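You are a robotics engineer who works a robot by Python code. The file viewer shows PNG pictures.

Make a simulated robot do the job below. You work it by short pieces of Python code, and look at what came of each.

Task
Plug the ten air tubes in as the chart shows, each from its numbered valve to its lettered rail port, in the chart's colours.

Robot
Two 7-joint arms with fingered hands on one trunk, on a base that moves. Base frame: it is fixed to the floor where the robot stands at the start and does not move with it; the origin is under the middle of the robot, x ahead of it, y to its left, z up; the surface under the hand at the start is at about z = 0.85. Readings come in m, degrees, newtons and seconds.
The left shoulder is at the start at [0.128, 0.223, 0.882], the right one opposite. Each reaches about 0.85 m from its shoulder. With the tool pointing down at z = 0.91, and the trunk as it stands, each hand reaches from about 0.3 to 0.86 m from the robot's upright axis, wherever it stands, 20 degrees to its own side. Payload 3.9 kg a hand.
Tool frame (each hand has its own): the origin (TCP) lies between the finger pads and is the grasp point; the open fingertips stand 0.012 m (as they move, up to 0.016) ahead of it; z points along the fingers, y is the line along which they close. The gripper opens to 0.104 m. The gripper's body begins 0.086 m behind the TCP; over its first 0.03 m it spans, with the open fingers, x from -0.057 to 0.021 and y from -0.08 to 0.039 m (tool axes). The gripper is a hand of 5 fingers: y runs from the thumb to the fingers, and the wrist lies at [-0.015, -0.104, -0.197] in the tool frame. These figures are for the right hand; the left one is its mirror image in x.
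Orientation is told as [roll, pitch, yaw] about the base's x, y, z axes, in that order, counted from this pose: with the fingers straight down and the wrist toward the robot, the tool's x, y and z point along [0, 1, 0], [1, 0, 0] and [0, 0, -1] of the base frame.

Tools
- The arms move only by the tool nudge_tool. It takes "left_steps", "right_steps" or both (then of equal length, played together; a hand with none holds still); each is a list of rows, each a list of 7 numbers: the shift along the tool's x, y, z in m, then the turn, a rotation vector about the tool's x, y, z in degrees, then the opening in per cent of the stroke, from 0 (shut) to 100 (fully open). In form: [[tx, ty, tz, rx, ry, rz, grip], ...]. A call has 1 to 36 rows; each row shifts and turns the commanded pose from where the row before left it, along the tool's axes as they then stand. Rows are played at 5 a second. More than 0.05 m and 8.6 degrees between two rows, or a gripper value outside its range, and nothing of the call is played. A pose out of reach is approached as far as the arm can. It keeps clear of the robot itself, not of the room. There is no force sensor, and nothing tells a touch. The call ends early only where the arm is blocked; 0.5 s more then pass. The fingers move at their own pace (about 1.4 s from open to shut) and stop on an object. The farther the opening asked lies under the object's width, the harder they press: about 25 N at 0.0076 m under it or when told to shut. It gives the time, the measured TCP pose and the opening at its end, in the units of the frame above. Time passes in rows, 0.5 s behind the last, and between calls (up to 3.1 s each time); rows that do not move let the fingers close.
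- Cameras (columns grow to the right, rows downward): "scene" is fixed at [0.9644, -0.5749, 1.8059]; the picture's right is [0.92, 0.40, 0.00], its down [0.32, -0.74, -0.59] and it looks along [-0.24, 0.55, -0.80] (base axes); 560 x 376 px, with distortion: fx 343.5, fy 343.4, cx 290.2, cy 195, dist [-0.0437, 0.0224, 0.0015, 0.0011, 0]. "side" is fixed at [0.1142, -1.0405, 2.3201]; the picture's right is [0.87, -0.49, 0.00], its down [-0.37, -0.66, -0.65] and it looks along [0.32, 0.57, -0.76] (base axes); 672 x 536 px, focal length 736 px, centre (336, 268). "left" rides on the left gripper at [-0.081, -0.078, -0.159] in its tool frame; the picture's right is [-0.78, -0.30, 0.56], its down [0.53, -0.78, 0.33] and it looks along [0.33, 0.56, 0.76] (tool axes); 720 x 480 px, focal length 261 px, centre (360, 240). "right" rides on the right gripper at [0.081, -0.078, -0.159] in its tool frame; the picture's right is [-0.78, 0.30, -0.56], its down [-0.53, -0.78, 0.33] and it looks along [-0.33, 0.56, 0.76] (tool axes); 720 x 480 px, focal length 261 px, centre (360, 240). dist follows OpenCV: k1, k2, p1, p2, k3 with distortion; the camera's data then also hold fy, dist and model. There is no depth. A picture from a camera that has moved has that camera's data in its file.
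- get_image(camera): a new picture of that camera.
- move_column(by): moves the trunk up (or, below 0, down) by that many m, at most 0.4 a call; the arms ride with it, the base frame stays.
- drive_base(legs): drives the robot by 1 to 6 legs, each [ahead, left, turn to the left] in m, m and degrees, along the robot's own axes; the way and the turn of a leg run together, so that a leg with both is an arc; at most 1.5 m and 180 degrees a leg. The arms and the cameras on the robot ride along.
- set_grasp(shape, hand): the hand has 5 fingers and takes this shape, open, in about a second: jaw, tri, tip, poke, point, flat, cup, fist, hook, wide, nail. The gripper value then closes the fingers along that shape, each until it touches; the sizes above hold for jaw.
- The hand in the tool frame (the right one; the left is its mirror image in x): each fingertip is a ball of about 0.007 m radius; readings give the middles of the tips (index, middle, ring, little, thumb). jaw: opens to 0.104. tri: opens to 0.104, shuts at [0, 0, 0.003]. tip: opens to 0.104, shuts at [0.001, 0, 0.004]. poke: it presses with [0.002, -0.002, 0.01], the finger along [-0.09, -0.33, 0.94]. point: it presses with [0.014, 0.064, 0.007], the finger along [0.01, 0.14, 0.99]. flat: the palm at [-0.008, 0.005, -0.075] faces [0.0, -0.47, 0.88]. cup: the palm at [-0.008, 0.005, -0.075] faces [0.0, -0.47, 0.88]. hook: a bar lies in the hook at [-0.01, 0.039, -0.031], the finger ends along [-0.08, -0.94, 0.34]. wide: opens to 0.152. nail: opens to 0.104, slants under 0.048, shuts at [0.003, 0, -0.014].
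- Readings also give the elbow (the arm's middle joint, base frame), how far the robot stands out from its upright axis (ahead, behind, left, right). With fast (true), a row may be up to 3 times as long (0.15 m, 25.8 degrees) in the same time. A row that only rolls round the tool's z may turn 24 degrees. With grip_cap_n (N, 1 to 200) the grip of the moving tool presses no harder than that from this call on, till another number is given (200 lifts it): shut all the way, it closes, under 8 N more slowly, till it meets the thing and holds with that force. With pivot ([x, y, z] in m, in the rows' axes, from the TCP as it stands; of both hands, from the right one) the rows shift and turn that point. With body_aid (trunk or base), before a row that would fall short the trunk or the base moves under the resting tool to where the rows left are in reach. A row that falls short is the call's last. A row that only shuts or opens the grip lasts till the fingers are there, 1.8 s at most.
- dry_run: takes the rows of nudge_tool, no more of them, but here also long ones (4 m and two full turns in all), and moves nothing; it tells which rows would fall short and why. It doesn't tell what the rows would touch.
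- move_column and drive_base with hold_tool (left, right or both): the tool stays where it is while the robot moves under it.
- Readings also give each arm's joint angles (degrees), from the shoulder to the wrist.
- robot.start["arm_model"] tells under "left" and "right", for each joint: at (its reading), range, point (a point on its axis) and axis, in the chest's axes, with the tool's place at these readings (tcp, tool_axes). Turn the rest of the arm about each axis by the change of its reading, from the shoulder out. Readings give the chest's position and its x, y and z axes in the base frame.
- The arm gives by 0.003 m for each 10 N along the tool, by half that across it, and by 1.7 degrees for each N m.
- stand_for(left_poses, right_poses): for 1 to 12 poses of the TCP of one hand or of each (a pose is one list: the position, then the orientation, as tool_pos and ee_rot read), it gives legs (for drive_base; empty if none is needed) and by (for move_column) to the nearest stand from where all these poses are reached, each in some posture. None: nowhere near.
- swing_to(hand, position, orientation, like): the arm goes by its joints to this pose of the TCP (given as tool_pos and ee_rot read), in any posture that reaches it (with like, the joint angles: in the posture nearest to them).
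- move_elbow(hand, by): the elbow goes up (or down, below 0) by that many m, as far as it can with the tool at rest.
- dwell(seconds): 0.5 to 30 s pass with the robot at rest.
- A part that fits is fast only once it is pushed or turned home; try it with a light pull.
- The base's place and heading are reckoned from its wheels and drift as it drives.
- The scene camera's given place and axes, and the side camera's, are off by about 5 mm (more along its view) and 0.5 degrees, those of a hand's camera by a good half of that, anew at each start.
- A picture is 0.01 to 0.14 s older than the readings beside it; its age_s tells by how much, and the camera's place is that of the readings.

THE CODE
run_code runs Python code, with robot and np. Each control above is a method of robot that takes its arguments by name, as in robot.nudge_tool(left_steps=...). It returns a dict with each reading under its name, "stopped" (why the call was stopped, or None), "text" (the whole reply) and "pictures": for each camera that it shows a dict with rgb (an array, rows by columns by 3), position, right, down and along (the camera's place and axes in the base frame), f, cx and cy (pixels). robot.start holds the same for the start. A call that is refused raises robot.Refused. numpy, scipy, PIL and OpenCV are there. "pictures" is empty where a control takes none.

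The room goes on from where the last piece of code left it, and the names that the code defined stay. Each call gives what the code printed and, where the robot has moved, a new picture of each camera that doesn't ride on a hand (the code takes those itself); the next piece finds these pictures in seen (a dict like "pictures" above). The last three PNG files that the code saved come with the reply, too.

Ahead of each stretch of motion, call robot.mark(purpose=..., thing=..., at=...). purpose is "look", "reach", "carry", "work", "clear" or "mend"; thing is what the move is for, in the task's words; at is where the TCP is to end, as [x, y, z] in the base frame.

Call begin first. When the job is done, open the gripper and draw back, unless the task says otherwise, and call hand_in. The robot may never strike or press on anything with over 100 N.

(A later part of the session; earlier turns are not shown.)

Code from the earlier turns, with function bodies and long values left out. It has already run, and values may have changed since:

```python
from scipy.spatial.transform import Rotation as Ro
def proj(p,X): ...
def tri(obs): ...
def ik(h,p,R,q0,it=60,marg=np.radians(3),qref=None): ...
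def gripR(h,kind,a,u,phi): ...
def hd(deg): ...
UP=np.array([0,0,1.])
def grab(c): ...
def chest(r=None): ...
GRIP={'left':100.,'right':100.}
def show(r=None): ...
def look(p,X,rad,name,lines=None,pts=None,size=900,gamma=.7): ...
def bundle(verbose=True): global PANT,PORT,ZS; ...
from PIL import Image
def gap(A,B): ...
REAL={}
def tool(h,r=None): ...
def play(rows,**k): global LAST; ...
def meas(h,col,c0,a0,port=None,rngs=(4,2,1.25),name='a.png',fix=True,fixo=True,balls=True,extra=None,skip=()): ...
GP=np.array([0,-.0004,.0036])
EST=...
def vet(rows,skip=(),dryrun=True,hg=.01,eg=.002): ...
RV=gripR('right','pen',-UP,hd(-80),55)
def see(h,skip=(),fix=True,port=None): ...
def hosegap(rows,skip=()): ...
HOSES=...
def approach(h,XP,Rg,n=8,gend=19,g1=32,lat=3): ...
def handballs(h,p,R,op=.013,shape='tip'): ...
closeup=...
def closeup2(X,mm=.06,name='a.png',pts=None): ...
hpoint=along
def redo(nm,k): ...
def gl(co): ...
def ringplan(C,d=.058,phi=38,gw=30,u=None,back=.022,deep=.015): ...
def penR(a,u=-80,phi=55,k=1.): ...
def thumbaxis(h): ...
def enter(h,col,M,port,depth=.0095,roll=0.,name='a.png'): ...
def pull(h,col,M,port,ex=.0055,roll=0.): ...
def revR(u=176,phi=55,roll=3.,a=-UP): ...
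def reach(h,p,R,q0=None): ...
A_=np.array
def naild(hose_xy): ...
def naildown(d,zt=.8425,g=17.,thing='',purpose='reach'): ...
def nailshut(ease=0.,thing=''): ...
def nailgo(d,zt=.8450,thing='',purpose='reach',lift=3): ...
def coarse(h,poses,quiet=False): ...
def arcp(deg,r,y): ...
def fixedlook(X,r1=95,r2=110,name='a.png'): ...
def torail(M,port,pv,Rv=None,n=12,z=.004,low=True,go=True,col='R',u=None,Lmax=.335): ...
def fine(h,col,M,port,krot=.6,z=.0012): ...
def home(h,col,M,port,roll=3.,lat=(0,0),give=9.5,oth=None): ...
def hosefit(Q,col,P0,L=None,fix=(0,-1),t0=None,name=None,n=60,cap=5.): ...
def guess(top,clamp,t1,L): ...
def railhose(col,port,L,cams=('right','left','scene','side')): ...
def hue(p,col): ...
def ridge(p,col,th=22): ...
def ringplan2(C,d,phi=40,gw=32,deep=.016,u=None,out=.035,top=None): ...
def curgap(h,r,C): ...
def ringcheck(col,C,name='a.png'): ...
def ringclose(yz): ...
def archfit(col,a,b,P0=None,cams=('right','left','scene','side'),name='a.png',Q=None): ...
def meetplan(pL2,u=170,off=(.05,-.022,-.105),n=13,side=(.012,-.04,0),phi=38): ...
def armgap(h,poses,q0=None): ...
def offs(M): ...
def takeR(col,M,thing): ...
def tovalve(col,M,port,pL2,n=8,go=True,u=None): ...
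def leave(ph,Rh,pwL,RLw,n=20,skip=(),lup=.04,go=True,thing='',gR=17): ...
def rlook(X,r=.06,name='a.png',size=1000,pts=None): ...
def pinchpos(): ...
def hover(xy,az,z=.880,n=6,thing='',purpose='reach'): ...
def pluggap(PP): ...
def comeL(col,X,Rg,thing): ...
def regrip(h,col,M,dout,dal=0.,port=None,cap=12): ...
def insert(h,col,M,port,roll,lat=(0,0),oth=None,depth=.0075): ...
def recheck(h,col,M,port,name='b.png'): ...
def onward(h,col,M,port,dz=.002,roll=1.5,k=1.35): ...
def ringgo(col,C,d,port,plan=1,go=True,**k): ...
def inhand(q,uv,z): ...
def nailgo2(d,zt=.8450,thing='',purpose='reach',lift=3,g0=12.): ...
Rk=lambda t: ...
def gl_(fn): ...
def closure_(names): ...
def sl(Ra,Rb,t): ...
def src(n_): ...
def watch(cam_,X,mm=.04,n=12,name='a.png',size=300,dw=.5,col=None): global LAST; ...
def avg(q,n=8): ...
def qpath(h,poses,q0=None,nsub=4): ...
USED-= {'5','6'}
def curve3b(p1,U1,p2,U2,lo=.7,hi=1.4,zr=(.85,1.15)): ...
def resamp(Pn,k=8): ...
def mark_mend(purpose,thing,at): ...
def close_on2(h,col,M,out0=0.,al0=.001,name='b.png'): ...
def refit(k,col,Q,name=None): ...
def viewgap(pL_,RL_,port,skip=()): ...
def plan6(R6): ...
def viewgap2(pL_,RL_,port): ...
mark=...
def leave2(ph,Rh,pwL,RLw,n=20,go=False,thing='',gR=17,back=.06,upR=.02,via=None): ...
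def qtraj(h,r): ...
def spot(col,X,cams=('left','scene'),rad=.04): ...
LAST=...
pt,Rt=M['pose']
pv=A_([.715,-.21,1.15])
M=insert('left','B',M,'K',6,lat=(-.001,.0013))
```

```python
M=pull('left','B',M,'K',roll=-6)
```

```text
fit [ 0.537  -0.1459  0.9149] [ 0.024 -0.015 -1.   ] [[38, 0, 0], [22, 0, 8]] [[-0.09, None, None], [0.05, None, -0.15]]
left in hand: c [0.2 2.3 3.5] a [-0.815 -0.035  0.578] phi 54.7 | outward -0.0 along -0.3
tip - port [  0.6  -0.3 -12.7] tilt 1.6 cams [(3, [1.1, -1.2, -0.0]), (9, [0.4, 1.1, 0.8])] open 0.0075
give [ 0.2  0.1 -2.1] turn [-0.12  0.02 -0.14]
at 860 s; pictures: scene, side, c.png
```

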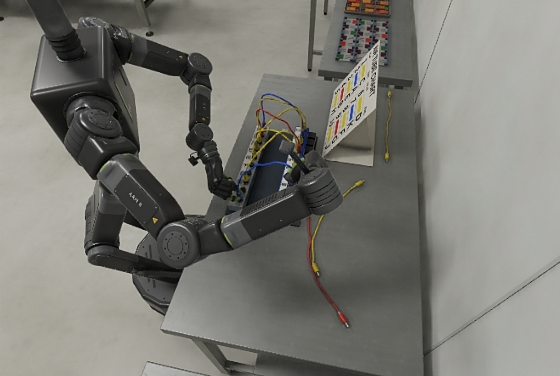

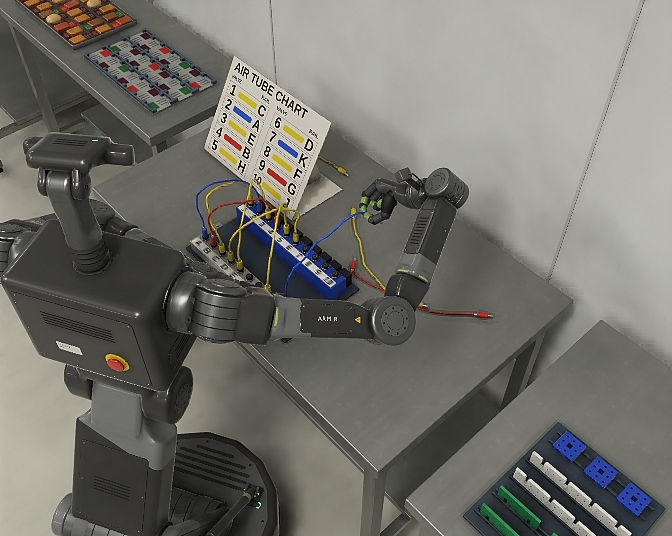

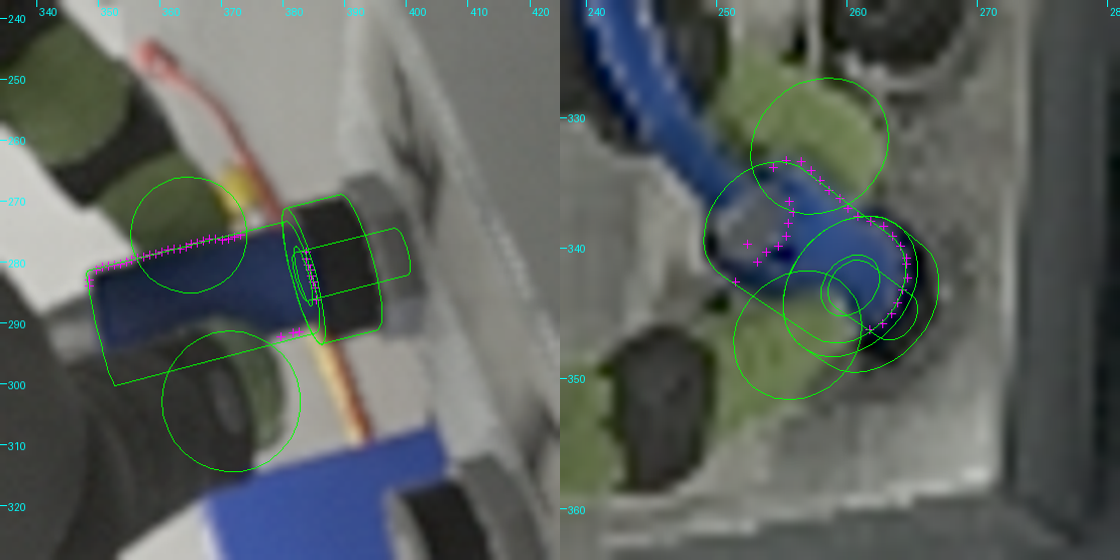

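```python
USED.add('K')
C=railhose('B','K',.338,cams=('right','scene','side')); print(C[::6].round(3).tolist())
print(src('ringcheck')); print(src('hpoint'))
ringgo('B',C,.11,'K',plan=1,go=False)
ringgo('B',C,.11,'K',plan=2,go=False)
```

```text
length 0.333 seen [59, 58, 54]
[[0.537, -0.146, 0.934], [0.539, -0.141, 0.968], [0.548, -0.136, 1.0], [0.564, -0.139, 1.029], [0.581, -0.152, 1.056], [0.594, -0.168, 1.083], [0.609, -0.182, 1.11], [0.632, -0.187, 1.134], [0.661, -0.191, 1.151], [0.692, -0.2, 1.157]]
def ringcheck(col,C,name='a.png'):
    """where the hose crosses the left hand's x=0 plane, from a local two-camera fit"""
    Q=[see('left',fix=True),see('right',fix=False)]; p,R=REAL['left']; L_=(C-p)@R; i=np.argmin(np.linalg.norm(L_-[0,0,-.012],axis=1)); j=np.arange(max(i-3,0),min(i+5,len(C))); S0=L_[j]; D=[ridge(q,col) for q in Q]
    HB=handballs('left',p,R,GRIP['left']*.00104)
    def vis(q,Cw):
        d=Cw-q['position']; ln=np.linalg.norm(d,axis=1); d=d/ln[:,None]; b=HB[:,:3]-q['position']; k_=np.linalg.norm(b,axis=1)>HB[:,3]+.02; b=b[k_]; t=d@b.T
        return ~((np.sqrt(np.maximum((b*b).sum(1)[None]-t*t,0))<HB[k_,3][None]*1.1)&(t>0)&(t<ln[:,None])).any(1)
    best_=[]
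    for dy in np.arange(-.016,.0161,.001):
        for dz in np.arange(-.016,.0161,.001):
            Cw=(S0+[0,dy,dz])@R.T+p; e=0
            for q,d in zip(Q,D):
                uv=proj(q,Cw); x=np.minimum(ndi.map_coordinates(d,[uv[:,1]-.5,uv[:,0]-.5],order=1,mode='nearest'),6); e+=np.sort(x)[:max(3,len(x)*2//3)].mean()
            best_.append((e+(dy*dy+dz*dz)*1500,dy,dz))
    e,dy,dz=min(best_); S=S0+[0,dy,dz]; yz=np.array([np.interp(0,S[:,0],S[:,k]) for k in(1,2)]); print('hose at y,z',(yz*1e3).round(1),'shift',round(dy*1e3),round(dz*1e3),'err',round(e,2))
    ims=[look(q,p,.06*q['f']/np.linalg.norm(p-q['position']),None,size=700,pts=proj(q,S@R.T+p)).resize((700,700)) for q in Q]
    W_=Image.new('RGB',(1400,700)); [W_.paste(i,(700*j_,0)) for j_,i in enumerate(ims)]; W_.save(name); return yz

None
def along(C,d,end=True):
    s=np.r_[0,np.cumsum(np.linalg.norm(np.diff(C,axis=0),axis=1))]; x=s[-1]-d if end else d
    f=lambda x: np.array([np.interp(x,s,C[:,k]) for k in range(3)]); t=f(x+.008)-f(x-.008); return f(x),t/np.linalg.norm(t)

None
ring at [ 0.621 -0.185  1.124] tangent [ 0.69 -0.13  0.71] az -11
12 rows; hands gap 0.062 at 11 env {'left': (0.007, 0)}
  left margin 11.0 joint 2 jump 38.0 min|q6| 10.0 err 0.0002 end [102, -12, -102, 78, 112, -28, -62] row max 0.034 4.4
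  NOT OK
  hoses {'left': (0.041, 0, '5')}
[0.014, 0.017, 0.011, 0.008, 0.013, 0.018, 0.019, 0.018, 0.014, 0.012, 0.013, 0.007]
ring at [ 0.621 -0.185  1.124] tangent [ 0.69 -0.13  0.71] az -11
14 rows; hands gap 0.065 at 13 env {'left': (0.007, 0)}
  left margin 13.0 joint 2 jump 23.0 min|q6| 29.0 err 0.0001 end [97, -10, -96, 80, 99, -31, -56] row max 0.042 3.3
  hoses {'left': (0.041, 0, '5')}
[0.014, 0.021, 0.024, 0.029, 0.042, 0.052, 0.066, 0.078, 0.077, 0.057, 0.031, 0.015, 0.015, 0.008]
at 860 s; pictures: scene, side, a.png
```

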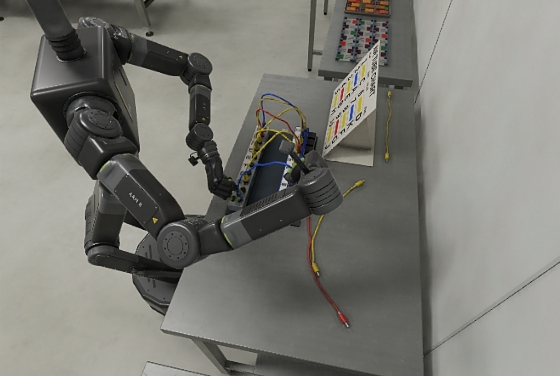

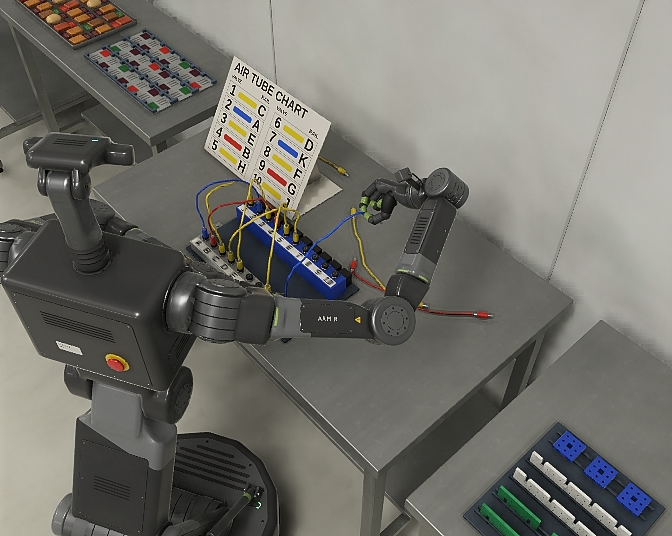

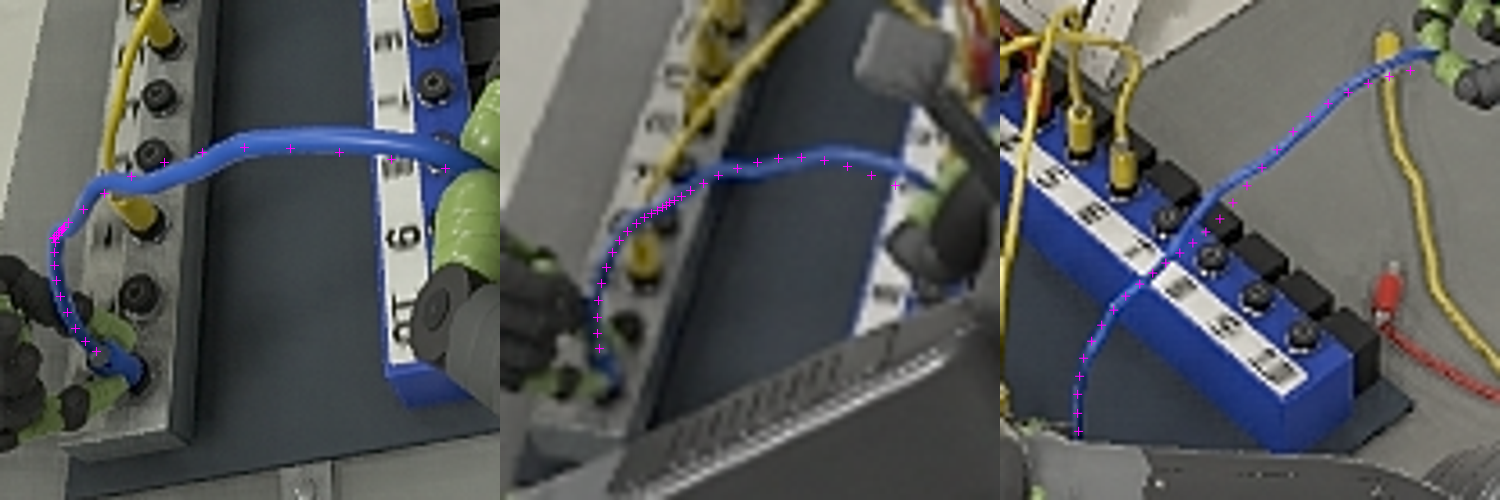

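```python
Q=[see('right',fix=False),grab('scene'),grab('side')]
P0,_=resamp(C,9); C2=hosefit(Q,'B',P0,L=.336,t0=UP,name='a.png'); print(np.abs(C2-C).max().round(4),hpoint(C2,.11))
if np.abs(C2-C).max()<.015: C=C2
yz=ringgo('B',C,.11,'K',plan=2)
```

```text
length 0.334 seen [59, 59, 54]
0.0038 (array([ 0.6211, -0.1868,  1.1265]), array([ 0.6618, -0.2764,  0.6969]))
ring at [ 0.621 -0.187  1.127] tangent [ 0.66 -0.28  0.7 ] az -23
14 rows; hands gap 0.071 at 13 env {'left': (0.007, 0)}
  left margin 12.0 joint 2 jump 44.0 min|q6| 13.0 err 0.0002 end [93, -11, -93, 73, 117, -39, -84] row max 0.043 4.7
  NOT OK
  hoses {'left': (0.041, 0, '5')}
[0.014, 0.021, 0.023, 0.029, 0.041, 0.052, 0.066, 0.077, 0.076, 0.055, 0.031, 0.015, 0.015, 0.009]
at 860 s; pictures: a.png
```

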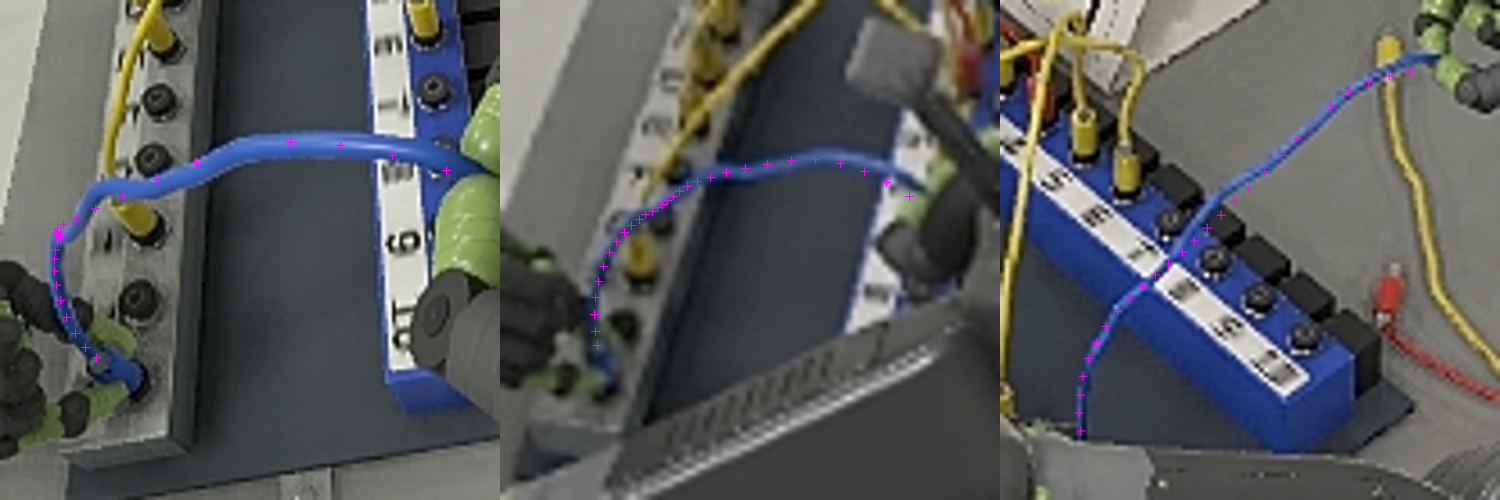

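```python
yz=ringgo('B',C,.11,'K',plan=2,u=170)
```

```text
ring at [ 0.621 -0.187  1.127] tangent [ 0.66 -0.28  0.7 ] az -23
14 rows; hands gap 0.065 at 13 env {'left': (0.007, 0)}
  left margin 13.0 joint 2 jump 22.0 min|q6| 30.0 err 0.0002 end [97, -10, -96, 80, 97, -32, -54] row max 0.043 3.3
  hoses {'left': (0.041, 0, '5')}
[0.014, 0.021, 0.023, 0.029, 0.041, 0.053, 0.067, 0.078, 0.078, 0.057, 0.031, 0.015, 0.015, 0.008]
hose at y,z [-11.8  -5.7] shift -13 7 err 2.98
at 863 s; pictures: scene, side, b.png
```

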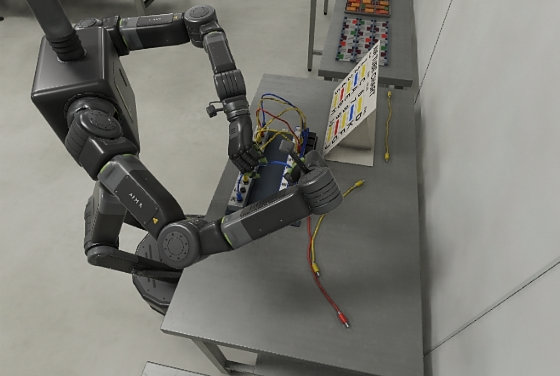

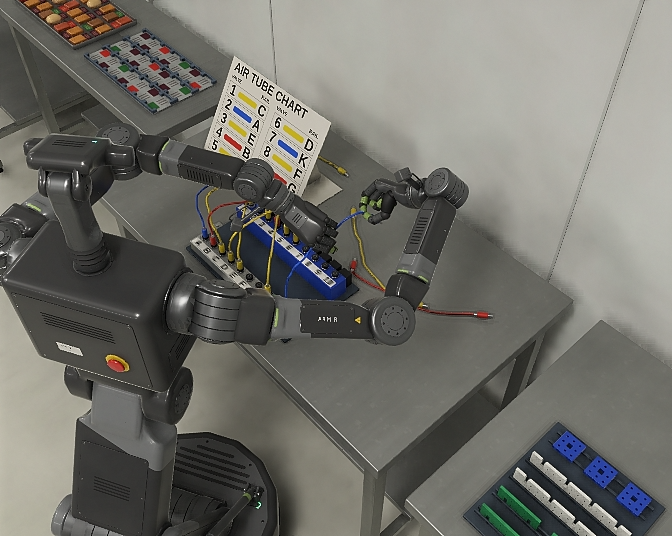

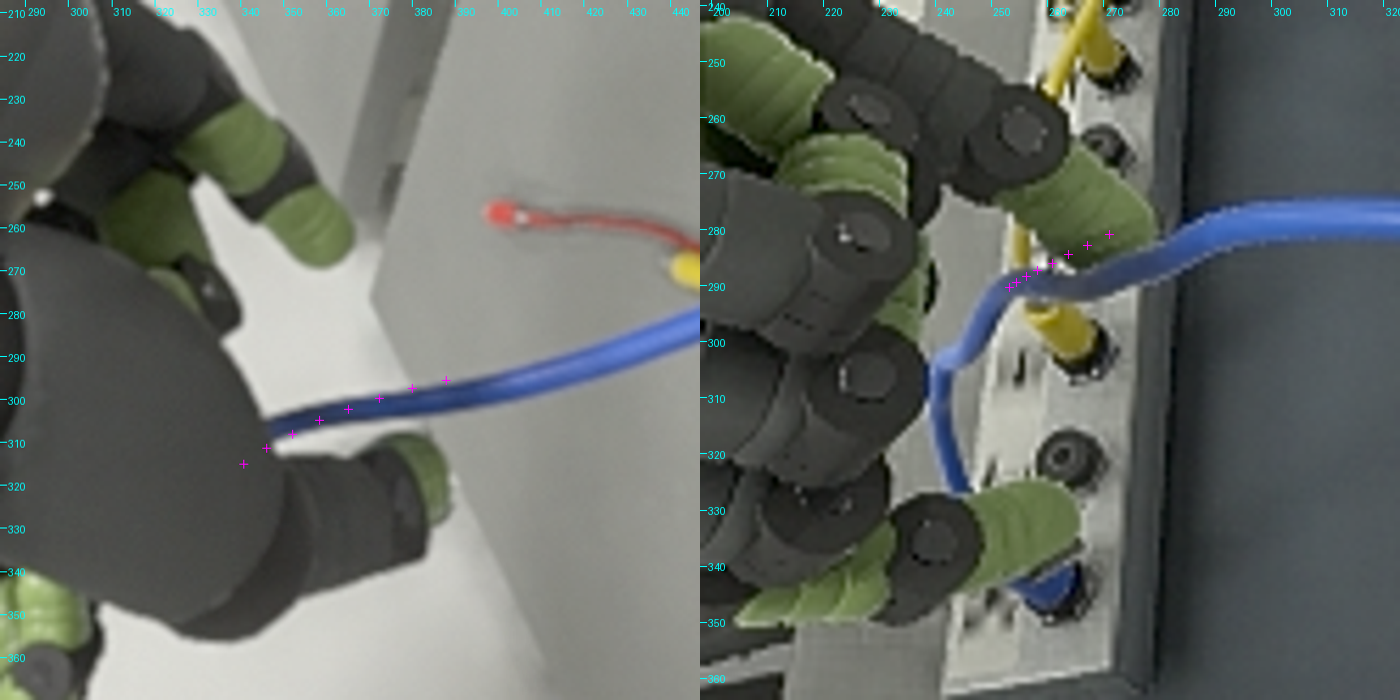

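```python
def ringfit(col,C,L,name='a.png',k=11):
    Q=[see('left',fix=True),see('right',fix=False),grab('scene'),grab('side')]
    P0,_=resamp(C,k); C2=hosefit(Q,col,P0,L=L,t0=UP,name=name); p,R=REAL['left']; L_=(C2-p)@R
    i=np.argmin(np.linalg.norm(L_-[0,0,-.012],axis=1)); S=L_[max(i-4,0):i+5]; print((S*1e3).round(1).tolist())
    yz=np.array([np.interp(0,S[:,0],S[:,k_]) for k_ in(1,2)]); print('yz',(yz*1e3).round(1)); return C2,yz,Q
C2,yz,Q=ringfit('B',C,.336)
p,R=REAL['left']
ims=[look(q_,p,.06*q_['f']/np.linalg.norm(p-q_['position']),None,size=500,pts=proj(q_,C2)).resize((500,500)) for q_ in Q]
W_=Image.new('RGB',(2000,500)); [W_.paste(i,(500*j,0)) for j,i in enumerate(ims)]; W_.save('b.png')
```

```text
length 0.333 seen [39, 54, 40, 44]
[[-20.8, -18.0, -1.3], [-15.3, -16.9, -1.4], [-9.8, -15.6, -1.1], [-4.2, -14.2, -0.6], [1.3, -12.7, -0.0], [6.8, -11.1, 0.4], [12.2, -9.5, 0.5], [17.5, -7.8, 0.1], [22.8, -6.1, -0.7]]
yz [-13.1  -0.2]
at 863 s; pictures: a.png, b.png
```

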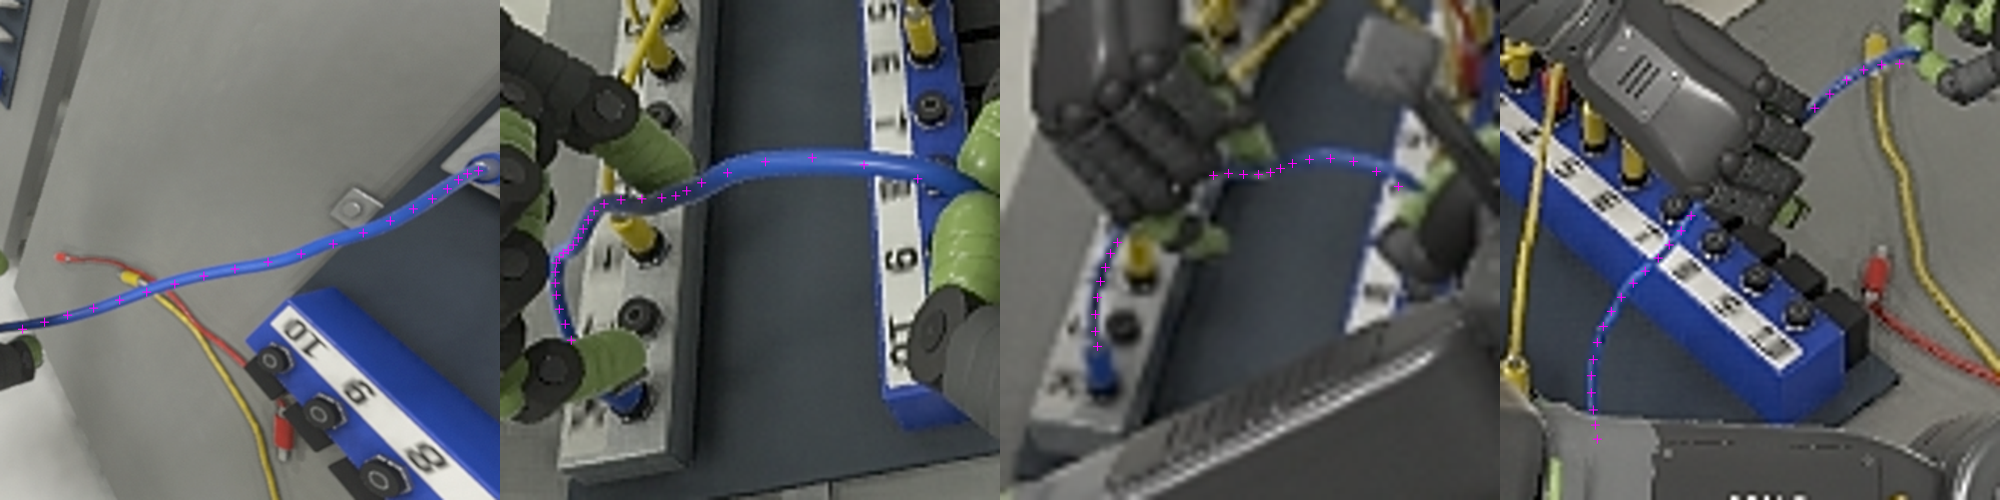

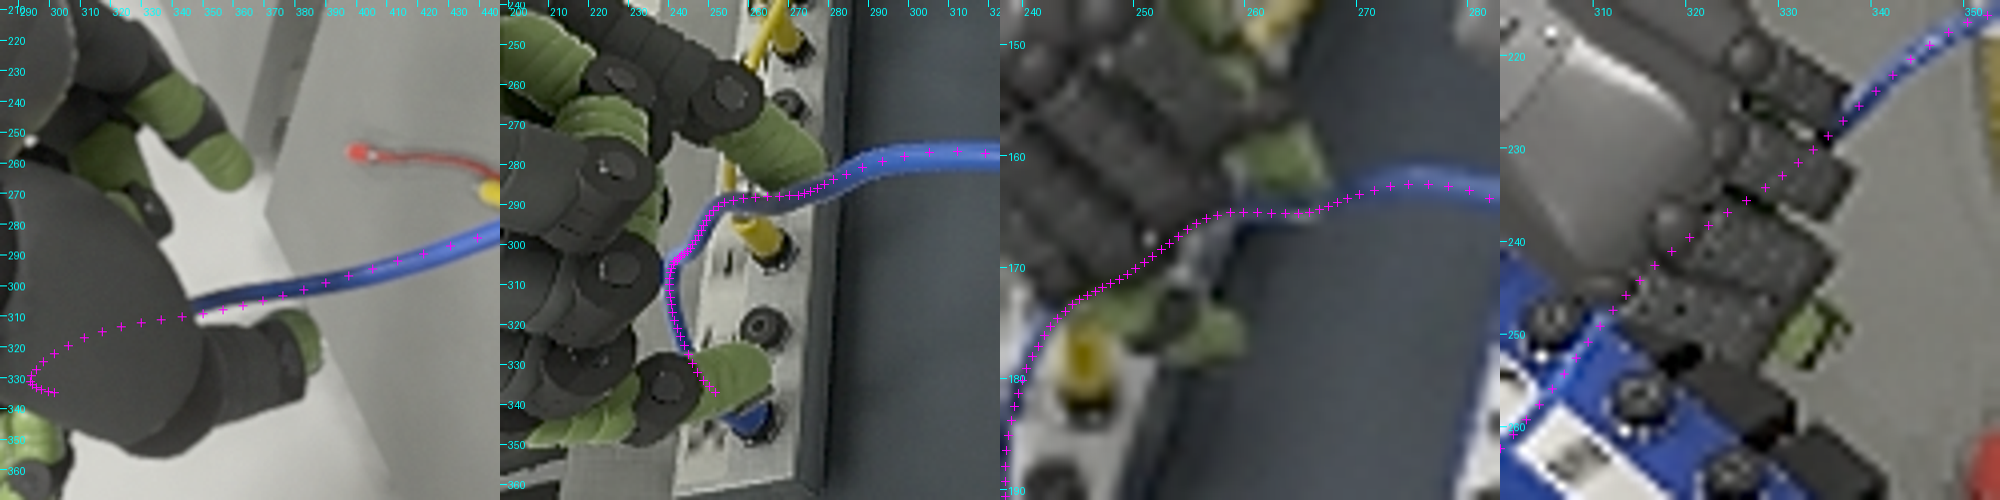

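```python
play({'left':[[0,-.007,.004,0,0,0,32.],[0,-.004,.007,0,0,0,30.],[0,-.001,.003,0,0,0,28.]]})
C2,yz,Q=ringfit('B',C2,.336)
p,R=REAL['left']
ims=[look(q_,p,.06*q_['f']/np.linalg.norm(p-q_['position']),None,size=500,pts=proj(q_,C2)).resize((500,500)) for q_ in Q]
W_=Image.new('RGB',(2000,500)); [W_.paste(i,(500*j,0)) for j,i in enumerate(ims)]; W_.save('a.png')
```

```text
length 0.334 seen [40, 27, 44, 45]
[[-22.6, -1.9, -4.9], [-16.9, -1.0, -4.9], [-11.2, -0.4, -4.9], [-5.4, -0.2, -5.0], [0.4, -0.1, -5.2], [6.2, 0.0, -5.7], [11.8, 0.3, -6.4], [17.3, 0.8, -7.5], [22.5, 1.8, -9.0]]
yz [-0.1 -5.2]
at 865 s; pictures: scene, side, a.png
```

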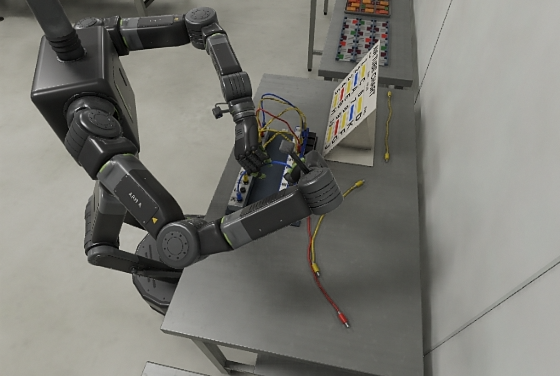

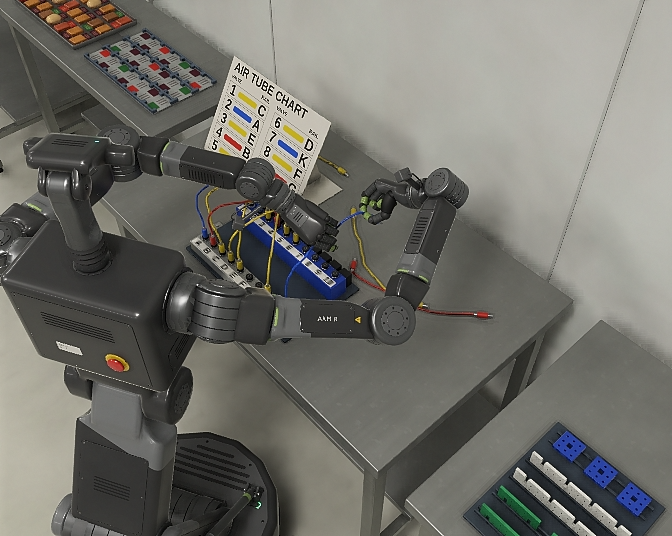

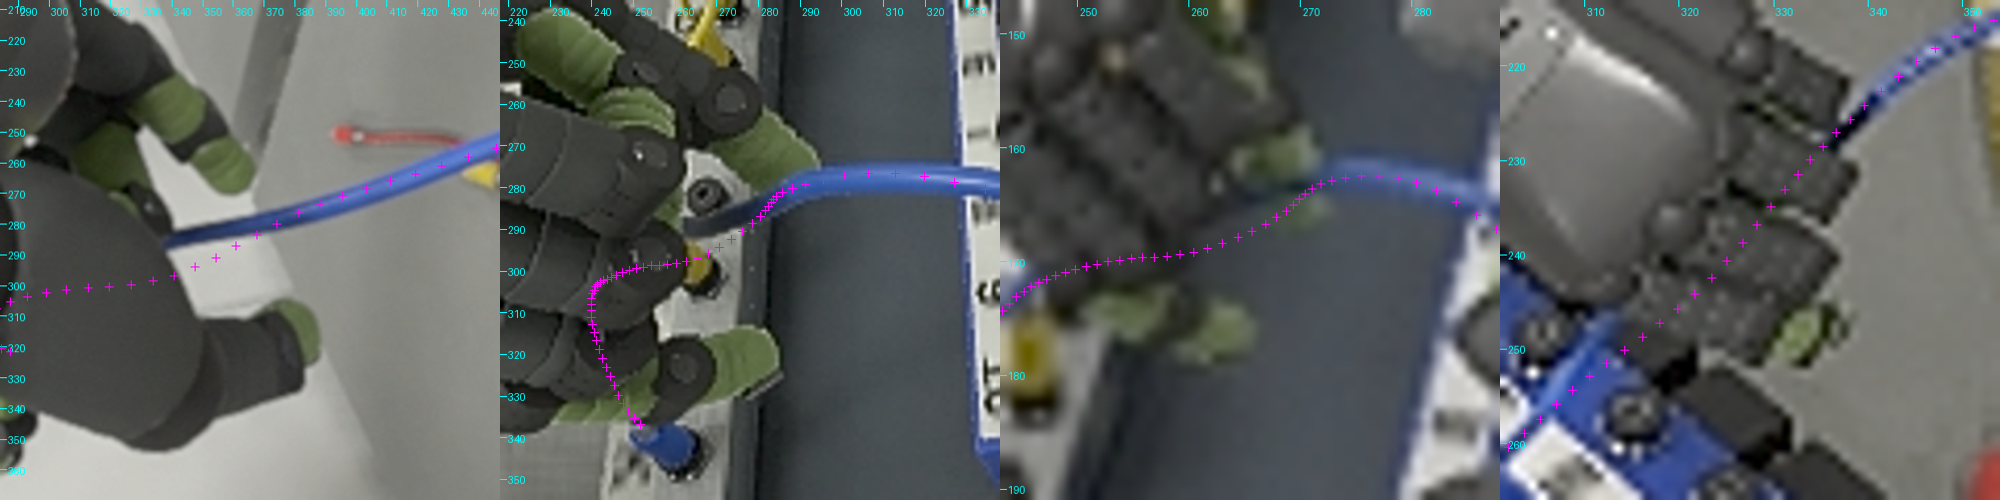

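```python
play({'left':[[0,0,0,0,0,0,0.]]},grip_cap_n=8); print(LAST['left_opening'],np.array(LAST['left_fingertips'])[[0,4]].tolist())
closeup2(tool('left')[0],mm=.05)
```

```text
0.0003 [[-0.0014, 0.0037, 0.0037], [-0.0001, -0.0063, 0.0033]]
at 866 s; pictures: scene, side, a.png
```

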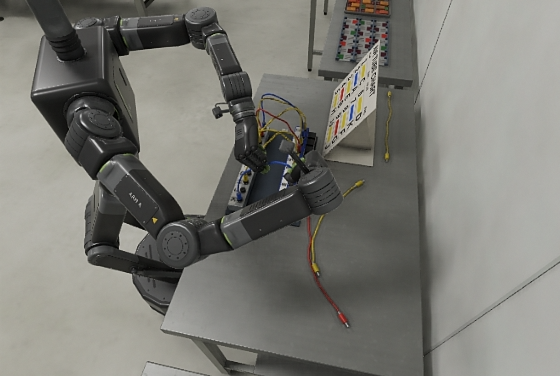

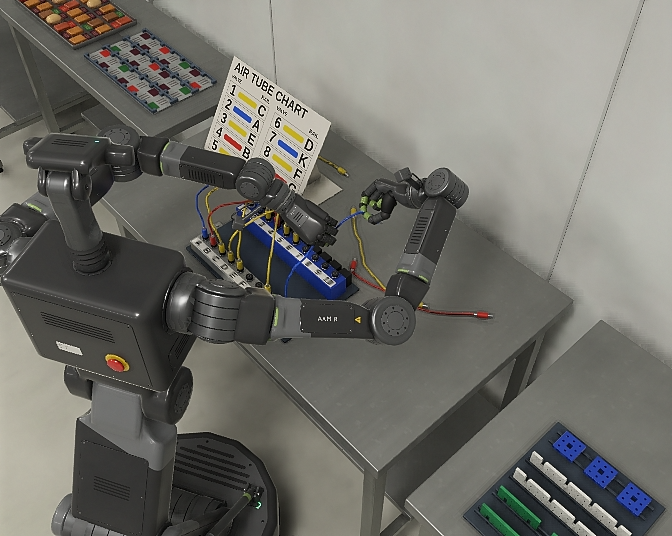

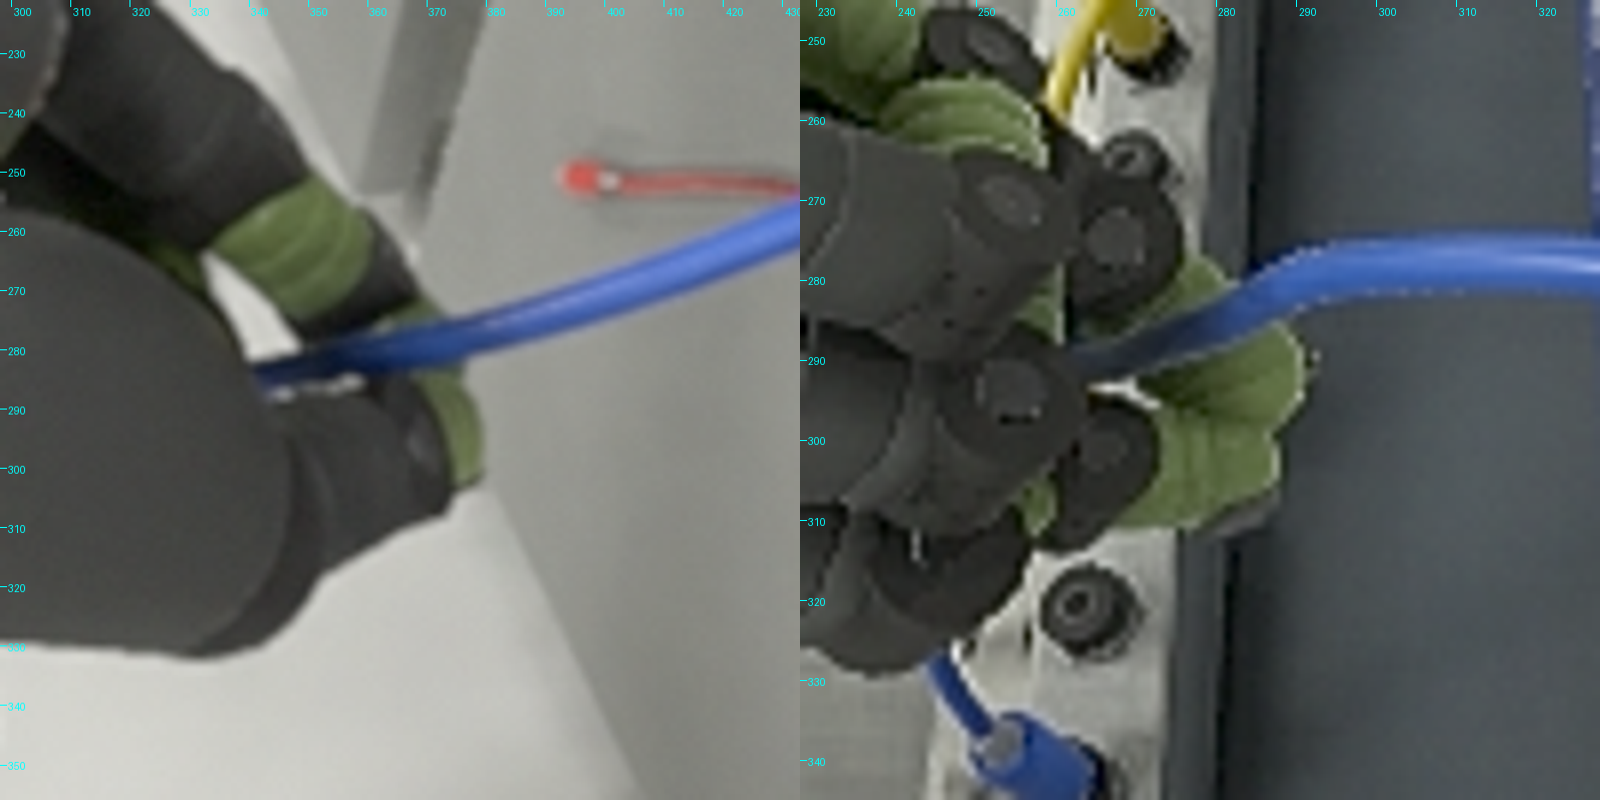

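```python
Q4=[see('right',fix=False),see('left',fix=False)]; Q4pose=REAL['left']
HB_=lambda H: np.c_[H,np.full(len(H),.0025)]
def meetsearch(port,rail,xs,ys,zs,us,phis=(38,),Lmax=.225,top=12):
    out=[]; pe=PORT[port]+UP*.028-RV@GP; ch_=chest(); q0=np.radians(LAST['left_joint angles']); A0=PORT[rail]+UP*.032
    Rr2=Ro.from_rotvec(np.cross(RV[:,1],UP)*np.radians(5)).as_matrix()@RV
    BR=[handballs('right',pe-UP*dz,R_) for dz in(0,.017) for R_ in(RV,Rr2)]
    for u in us:
      for phi in phis:
        RL2=gripR('left','rev',-UP,hd(u),phi)
        for x in xs:
          for y in ys:
            for z in zs:
                p2=A_([x,y,z])
                if np.linalg.norm(p2-A0)>Lmax: continue
                B=handballs('left',p2,RL2,.004); gh=min(gap(B,HB_(H)) for H in HOSES.values()); gr=min(gap(B,b_) for b_ in BR)
                if gh<.012 or gr<.012: continue
                vg=viewgap2(p2,RL2,port); v=min(list(vg.values())+[25])
                q,e=ik('left',ch_[1].T@(p2-ch_[0]),ch_[1].T@RL2,q0,marg=np.radians(3))
                if e<.001: out.append((round(min(v/400,gh,gr),3),v,round(gh,3),round(gr,3),x,y,z,u,phi,round(np.linalg.norm(p2-A0),3),round(np.linalg.norm(p2-PORT[port]-UP*.04),3),np.degrees(q).round().astype(int).tolist()))
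    out.sort(reverse=True)
    for o in out[:top]: print(*o)
    return out
o=meetsearch('7','K',(.63,.645,.66),(-.09,-.075,-.06,-.045),(1.07,1.085,1.1),(160,175,190))
```

```text
0.028 25 0.03 0.028 0.645 -0.045 1.1 175 38 0.222 0.144 [90, 8, -90, 85, 100, -39, -66]
0.027 25 0.027 0.032 0.63 -0.045 1.1 175 38 0.215 0.15 [91, 9, -92, 89, 99, -38, -62]
0.026 25 0.026 0.028 0.66 -0.045 1.085 175 38 0.219 0.126 [88, 6, -90, 80, 102, -39, -70]
0.024 11 0.03 0.024 0.63 -0.06 1.085 160 38 0.197 0.139 [84, 6, -85, 79, 112, -49, -90]
0.021 25 0.021 0.028 0.645 -0.045 1.085 175 38 0.211 0.13 [89, 8, -91, 85, 100, -38, -66]
0.021 15 0.021 0.021 0.63 -0.06 1.07 160 38 0.186 0.126 [83, 6, -86, 79, 111, -48, -91]
0.018 11 0.018 0.02 0.66 -0.045 1.07 190 38 0.209 0.111 [95, 4, -102, 87, 78, -29, -29]
0.018 7 0.039 0.026 0.63 -0.06 1.1 160 38 0.209 0.152 [85, 6, -84, 79, 112, -50, -89]
0.018 7 0.021 0.022 0.645 -0.045 1.085 190 38 0.211 0.13 [97, 6, -102, 91, 76, -30, -25]
0.017 25 0.017 0.03 0.63 -0.045 1.085 175 38 0.204 0.136 [90, 9, -93, 89, 98, -36, -63]
0.017 20 0.038 0.017 0.63 -0.06 1.1 175 38 0.209 0.152 [91, 8, -92, 89, 97, -37, -60]
0.016 25 0.03 0.016 0.63 -0.06 1.085 175 38 0.197 0.139 [90, 7, -93, 89, 96, -36, -60]
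at 866 s; pictures: none, as the robot has not moved
```

```python
pL2=A_([.645,-.05,1.088])
g0=GRIP['right']; GRIP['right']=100
rows,XP,pw=meetplan(pL2,u=175,off=(.052,-.008,-.105)); ok=vet(rows); hg=hosegap(rows); GRIP['right']=g0
if ok and hg>.008:
    mark('clear','blue tube, let the hose hang from the left hand',tool('right')[0])
    LAST=robot.set_grasp(shape='tip',hand='right'); GRIP['right']=100; EST['right']=EST['left']=None
    closeup2(tool('left')[0]+A_([.04,0,-.04]),mm=.11)
```

```text
13 rows; hands gap 0.059 at 8 env {'left': (0.133, 8), 'right': (0.083, 12)}
  left margin 13.0 joint 2 jump 3.0 min|q6| 35.0 err 0.0001 end [89, 7, -91, 85, 99, -38, -65] row max 0.027 1.1
  right margin 15.0 joint 6 jump 12.0 min|q6| 31.0 err 0.0002 end [4, 62, -13, 111, 66, -31, 61] row max 0.03 7.1
  hoses {'left': (0.023, 8, '5'), 'right': (0.09, 10, '6')}
at 868 s; pictures: scene, side, a.png
```

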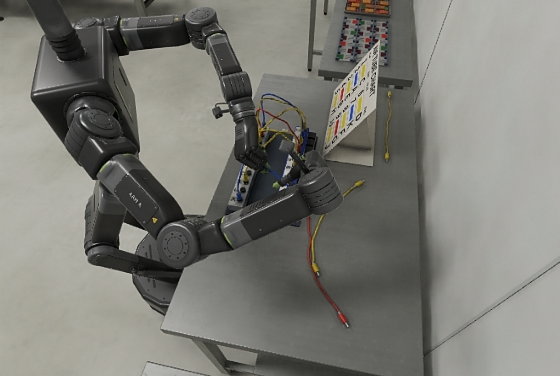

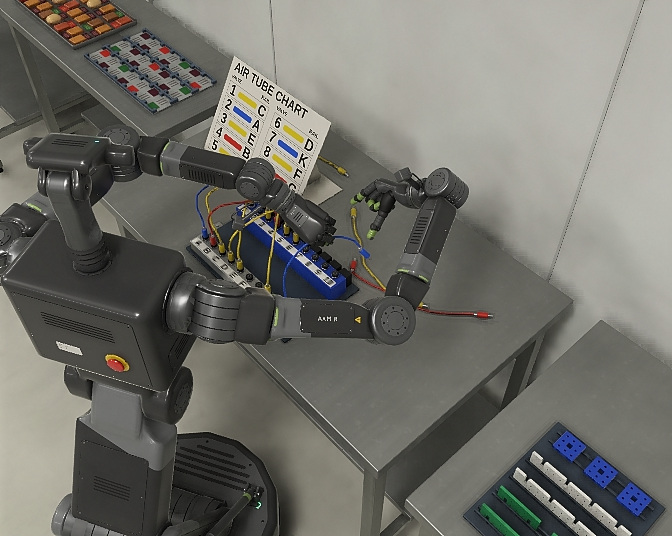

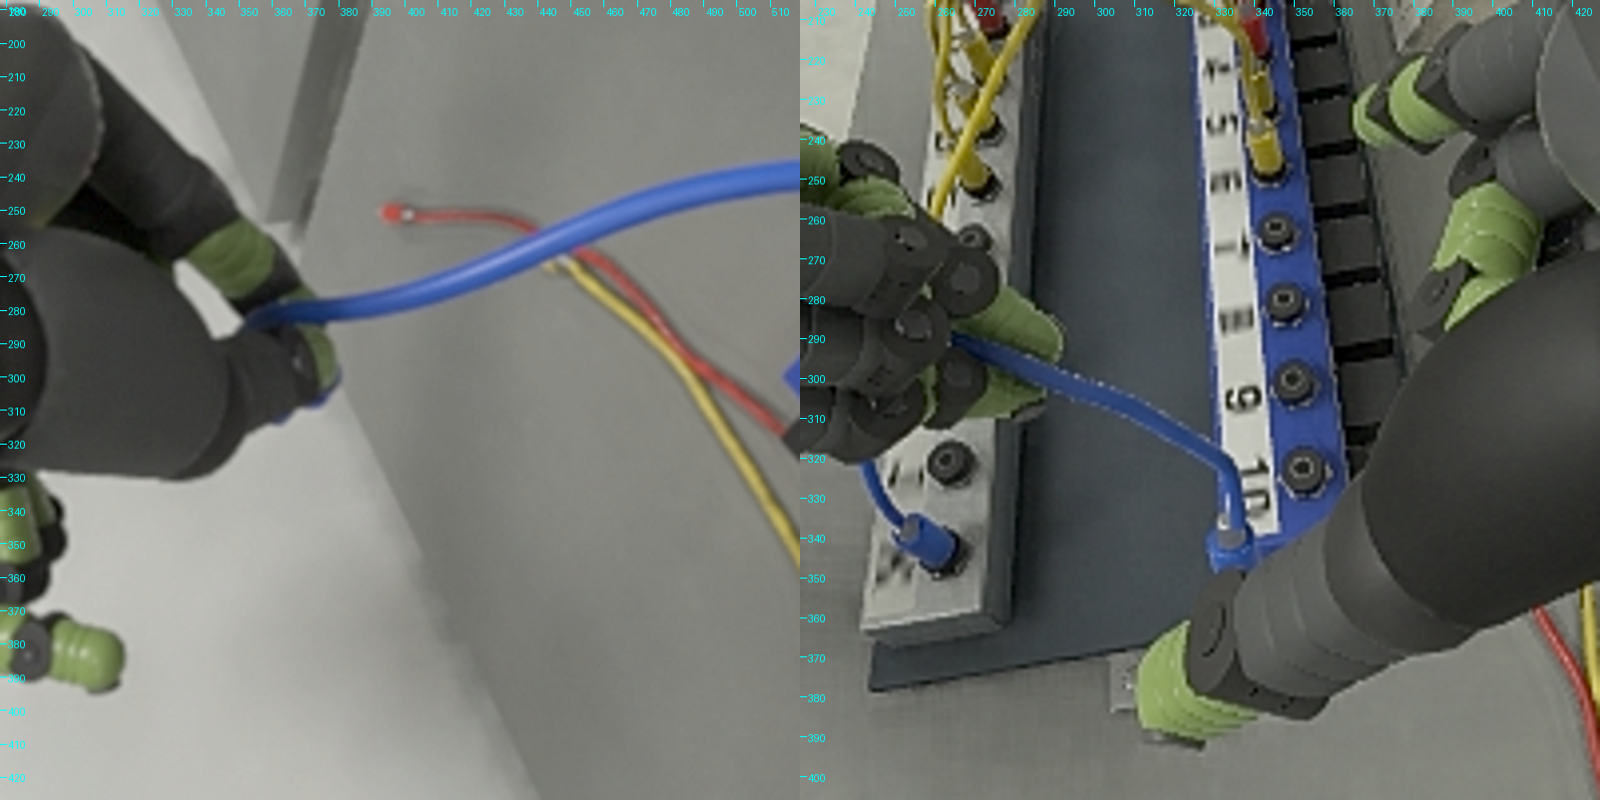

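```python
rows,XP,pw=meetplan(pL2,u=175,off=(.055,-.015,-.095)); ok=vet(rows); hg=hosegap(rows)
if ok and hg>.008:
    mark('carry','blue tube, free end toward valve 7',pw); play(rows,grip_cap_n=8); EST['right']=EST['left']=None; show()
    LAST=robot.dwell(seconds=2)
    Q=[see('right'),see('left')]
    ims=[look(q_,XP,.07*q_['f']/np.linalg.norm(XP-q_['position']),None,size=700,pts=proj(q_,XP[None])).resize((700,700)) for q_ in Q]
    W_=Image.new('RGB',(1400,700)); [W_.paste(i,(700*j,0)) for j,i in enumerate(ims)]; W_.save('a.png')
```

```text
13 rows; hands gap 0.062 at 9 env {'left': (0.133, 8), 'right': (0.093, 12)}
  left margin 13.0 joint 2 jump 3.0 min|q6| 35.0 err 0.0001 end [89, 7, -91, 85, 99, -38, -65] row max 0.027 1.1
  right margin 15.0 joint 6 jump 12.0 min|q6| 31.0 err 0.0002 end [4, 64, -11, 112, 69, -31, 61] row max 0.028 7.1
  hoses {'left': (0.023, 8, '5'), 'right': (0.098, 12, '6')}
left: p [ 0.6471 -0.0517  1.0879] open 0.0003 q [88.8, 6.4, -91.0, 84.6, 98.2, -38.2, -64.2] elbow [0.329 0.274 1.26 ]
right: p [ 0.7082 -0.1123  1.0273] open 0.0437 q [1.0, 62.3, -7.7, 112.4, 68.7, -32.2, 59.3] elbow [ 0.437 -0.529  1.116]
t 874.4 stopped None chest z 1.2676
at 876 s; pictures: scene, side, a.png
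```

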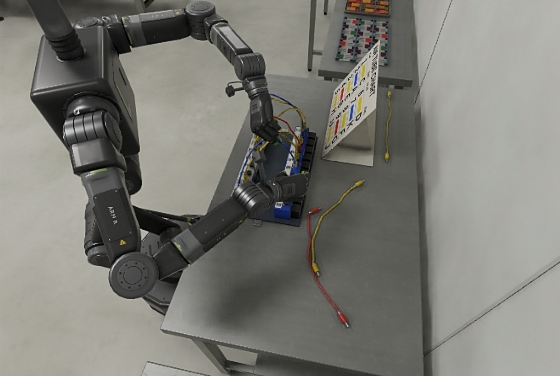

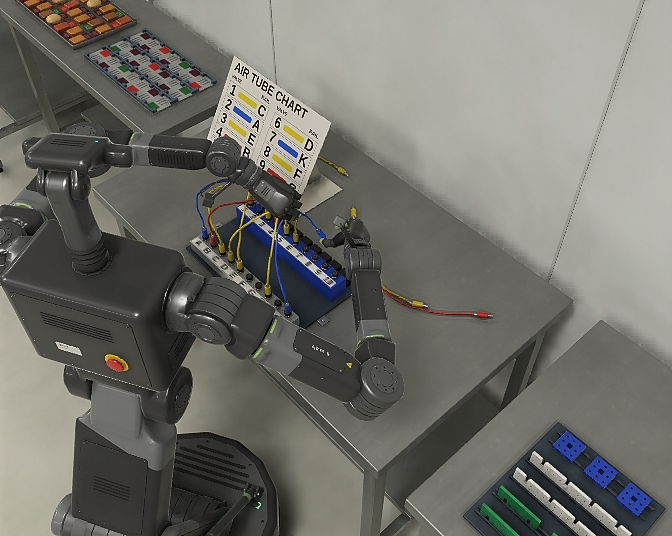

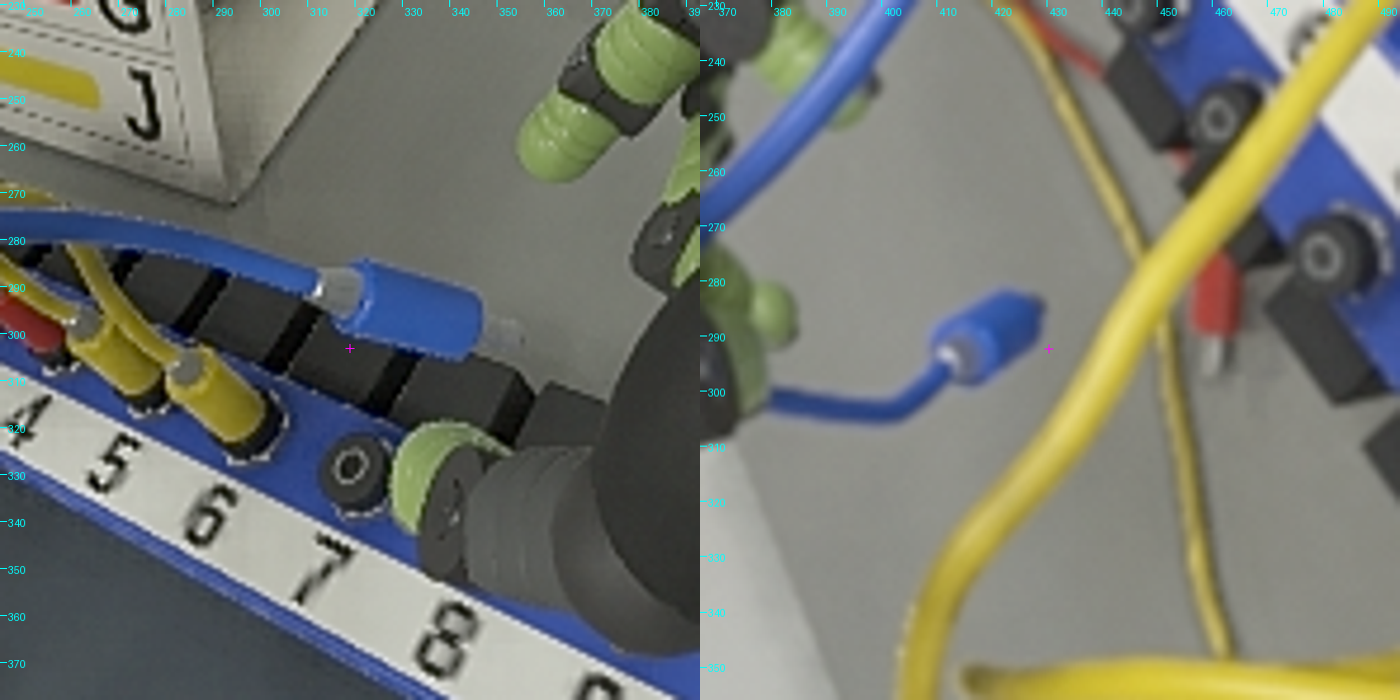

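```python
X,r_=tri([(Q[0],(333,295)),(Q[1],(419,290))]); T1,_=tri([(Q[0],(313,290)),(Q[1],(412,294))]); a_=(X-T1)/np.linalg.norm(X-T1); print(X,r_,a_)
M=meas('right','B',X,a_,rngs=(6,3,2,1.25),name='a.png')
Rg=penR(M['a']); print(Rg.round(2)); pe,rows=approach('right',M['c'],Rg,n=7,gend=20,g1=32); vet(rows); hosegap(rows)
```

```text
[ 0.7106 -0.0758  0.9959] [-0.0451 -0.1664  0.1125 -0.182 ] [ 0.3842 -0.38   -0.8414]
fit [ 0.7095 -0.0753  0.9969] [ 0.363 -0.363 -0.858] [[75, 20, 13], [27, 0, 6]] [[-0.17, 0.26, 0.04], [-0.68, None, -0.52]]
right in hand: c [-3.5  7.6 47.2] a [-0.945  0.292  0.149] phi 81.1 | outward 42.5 along 12.2
cams [(12, [2.8, 0.4, 0.7]), (14, [-1.4, -1.4, -0.4])] open 0.0437
[[-0.31  0.93  0.19]
 [ 0.82  0.16  0.54]
 [ 0.47  0.32 -0.82]]
7 rows; hands gap 0.005 at 4 env {'right': (0.06, 4)}
  right margin 23.0 joint 4 jump 17.0 min|q6| 32.0 err 0.0001 end [9, 48, -17, 121, 19, -51, 67] row max 0.016 11.2
  NOT OK
  hoses {'right': (0.065, 6, '6')}
at 876 s; pictures: a.png
```

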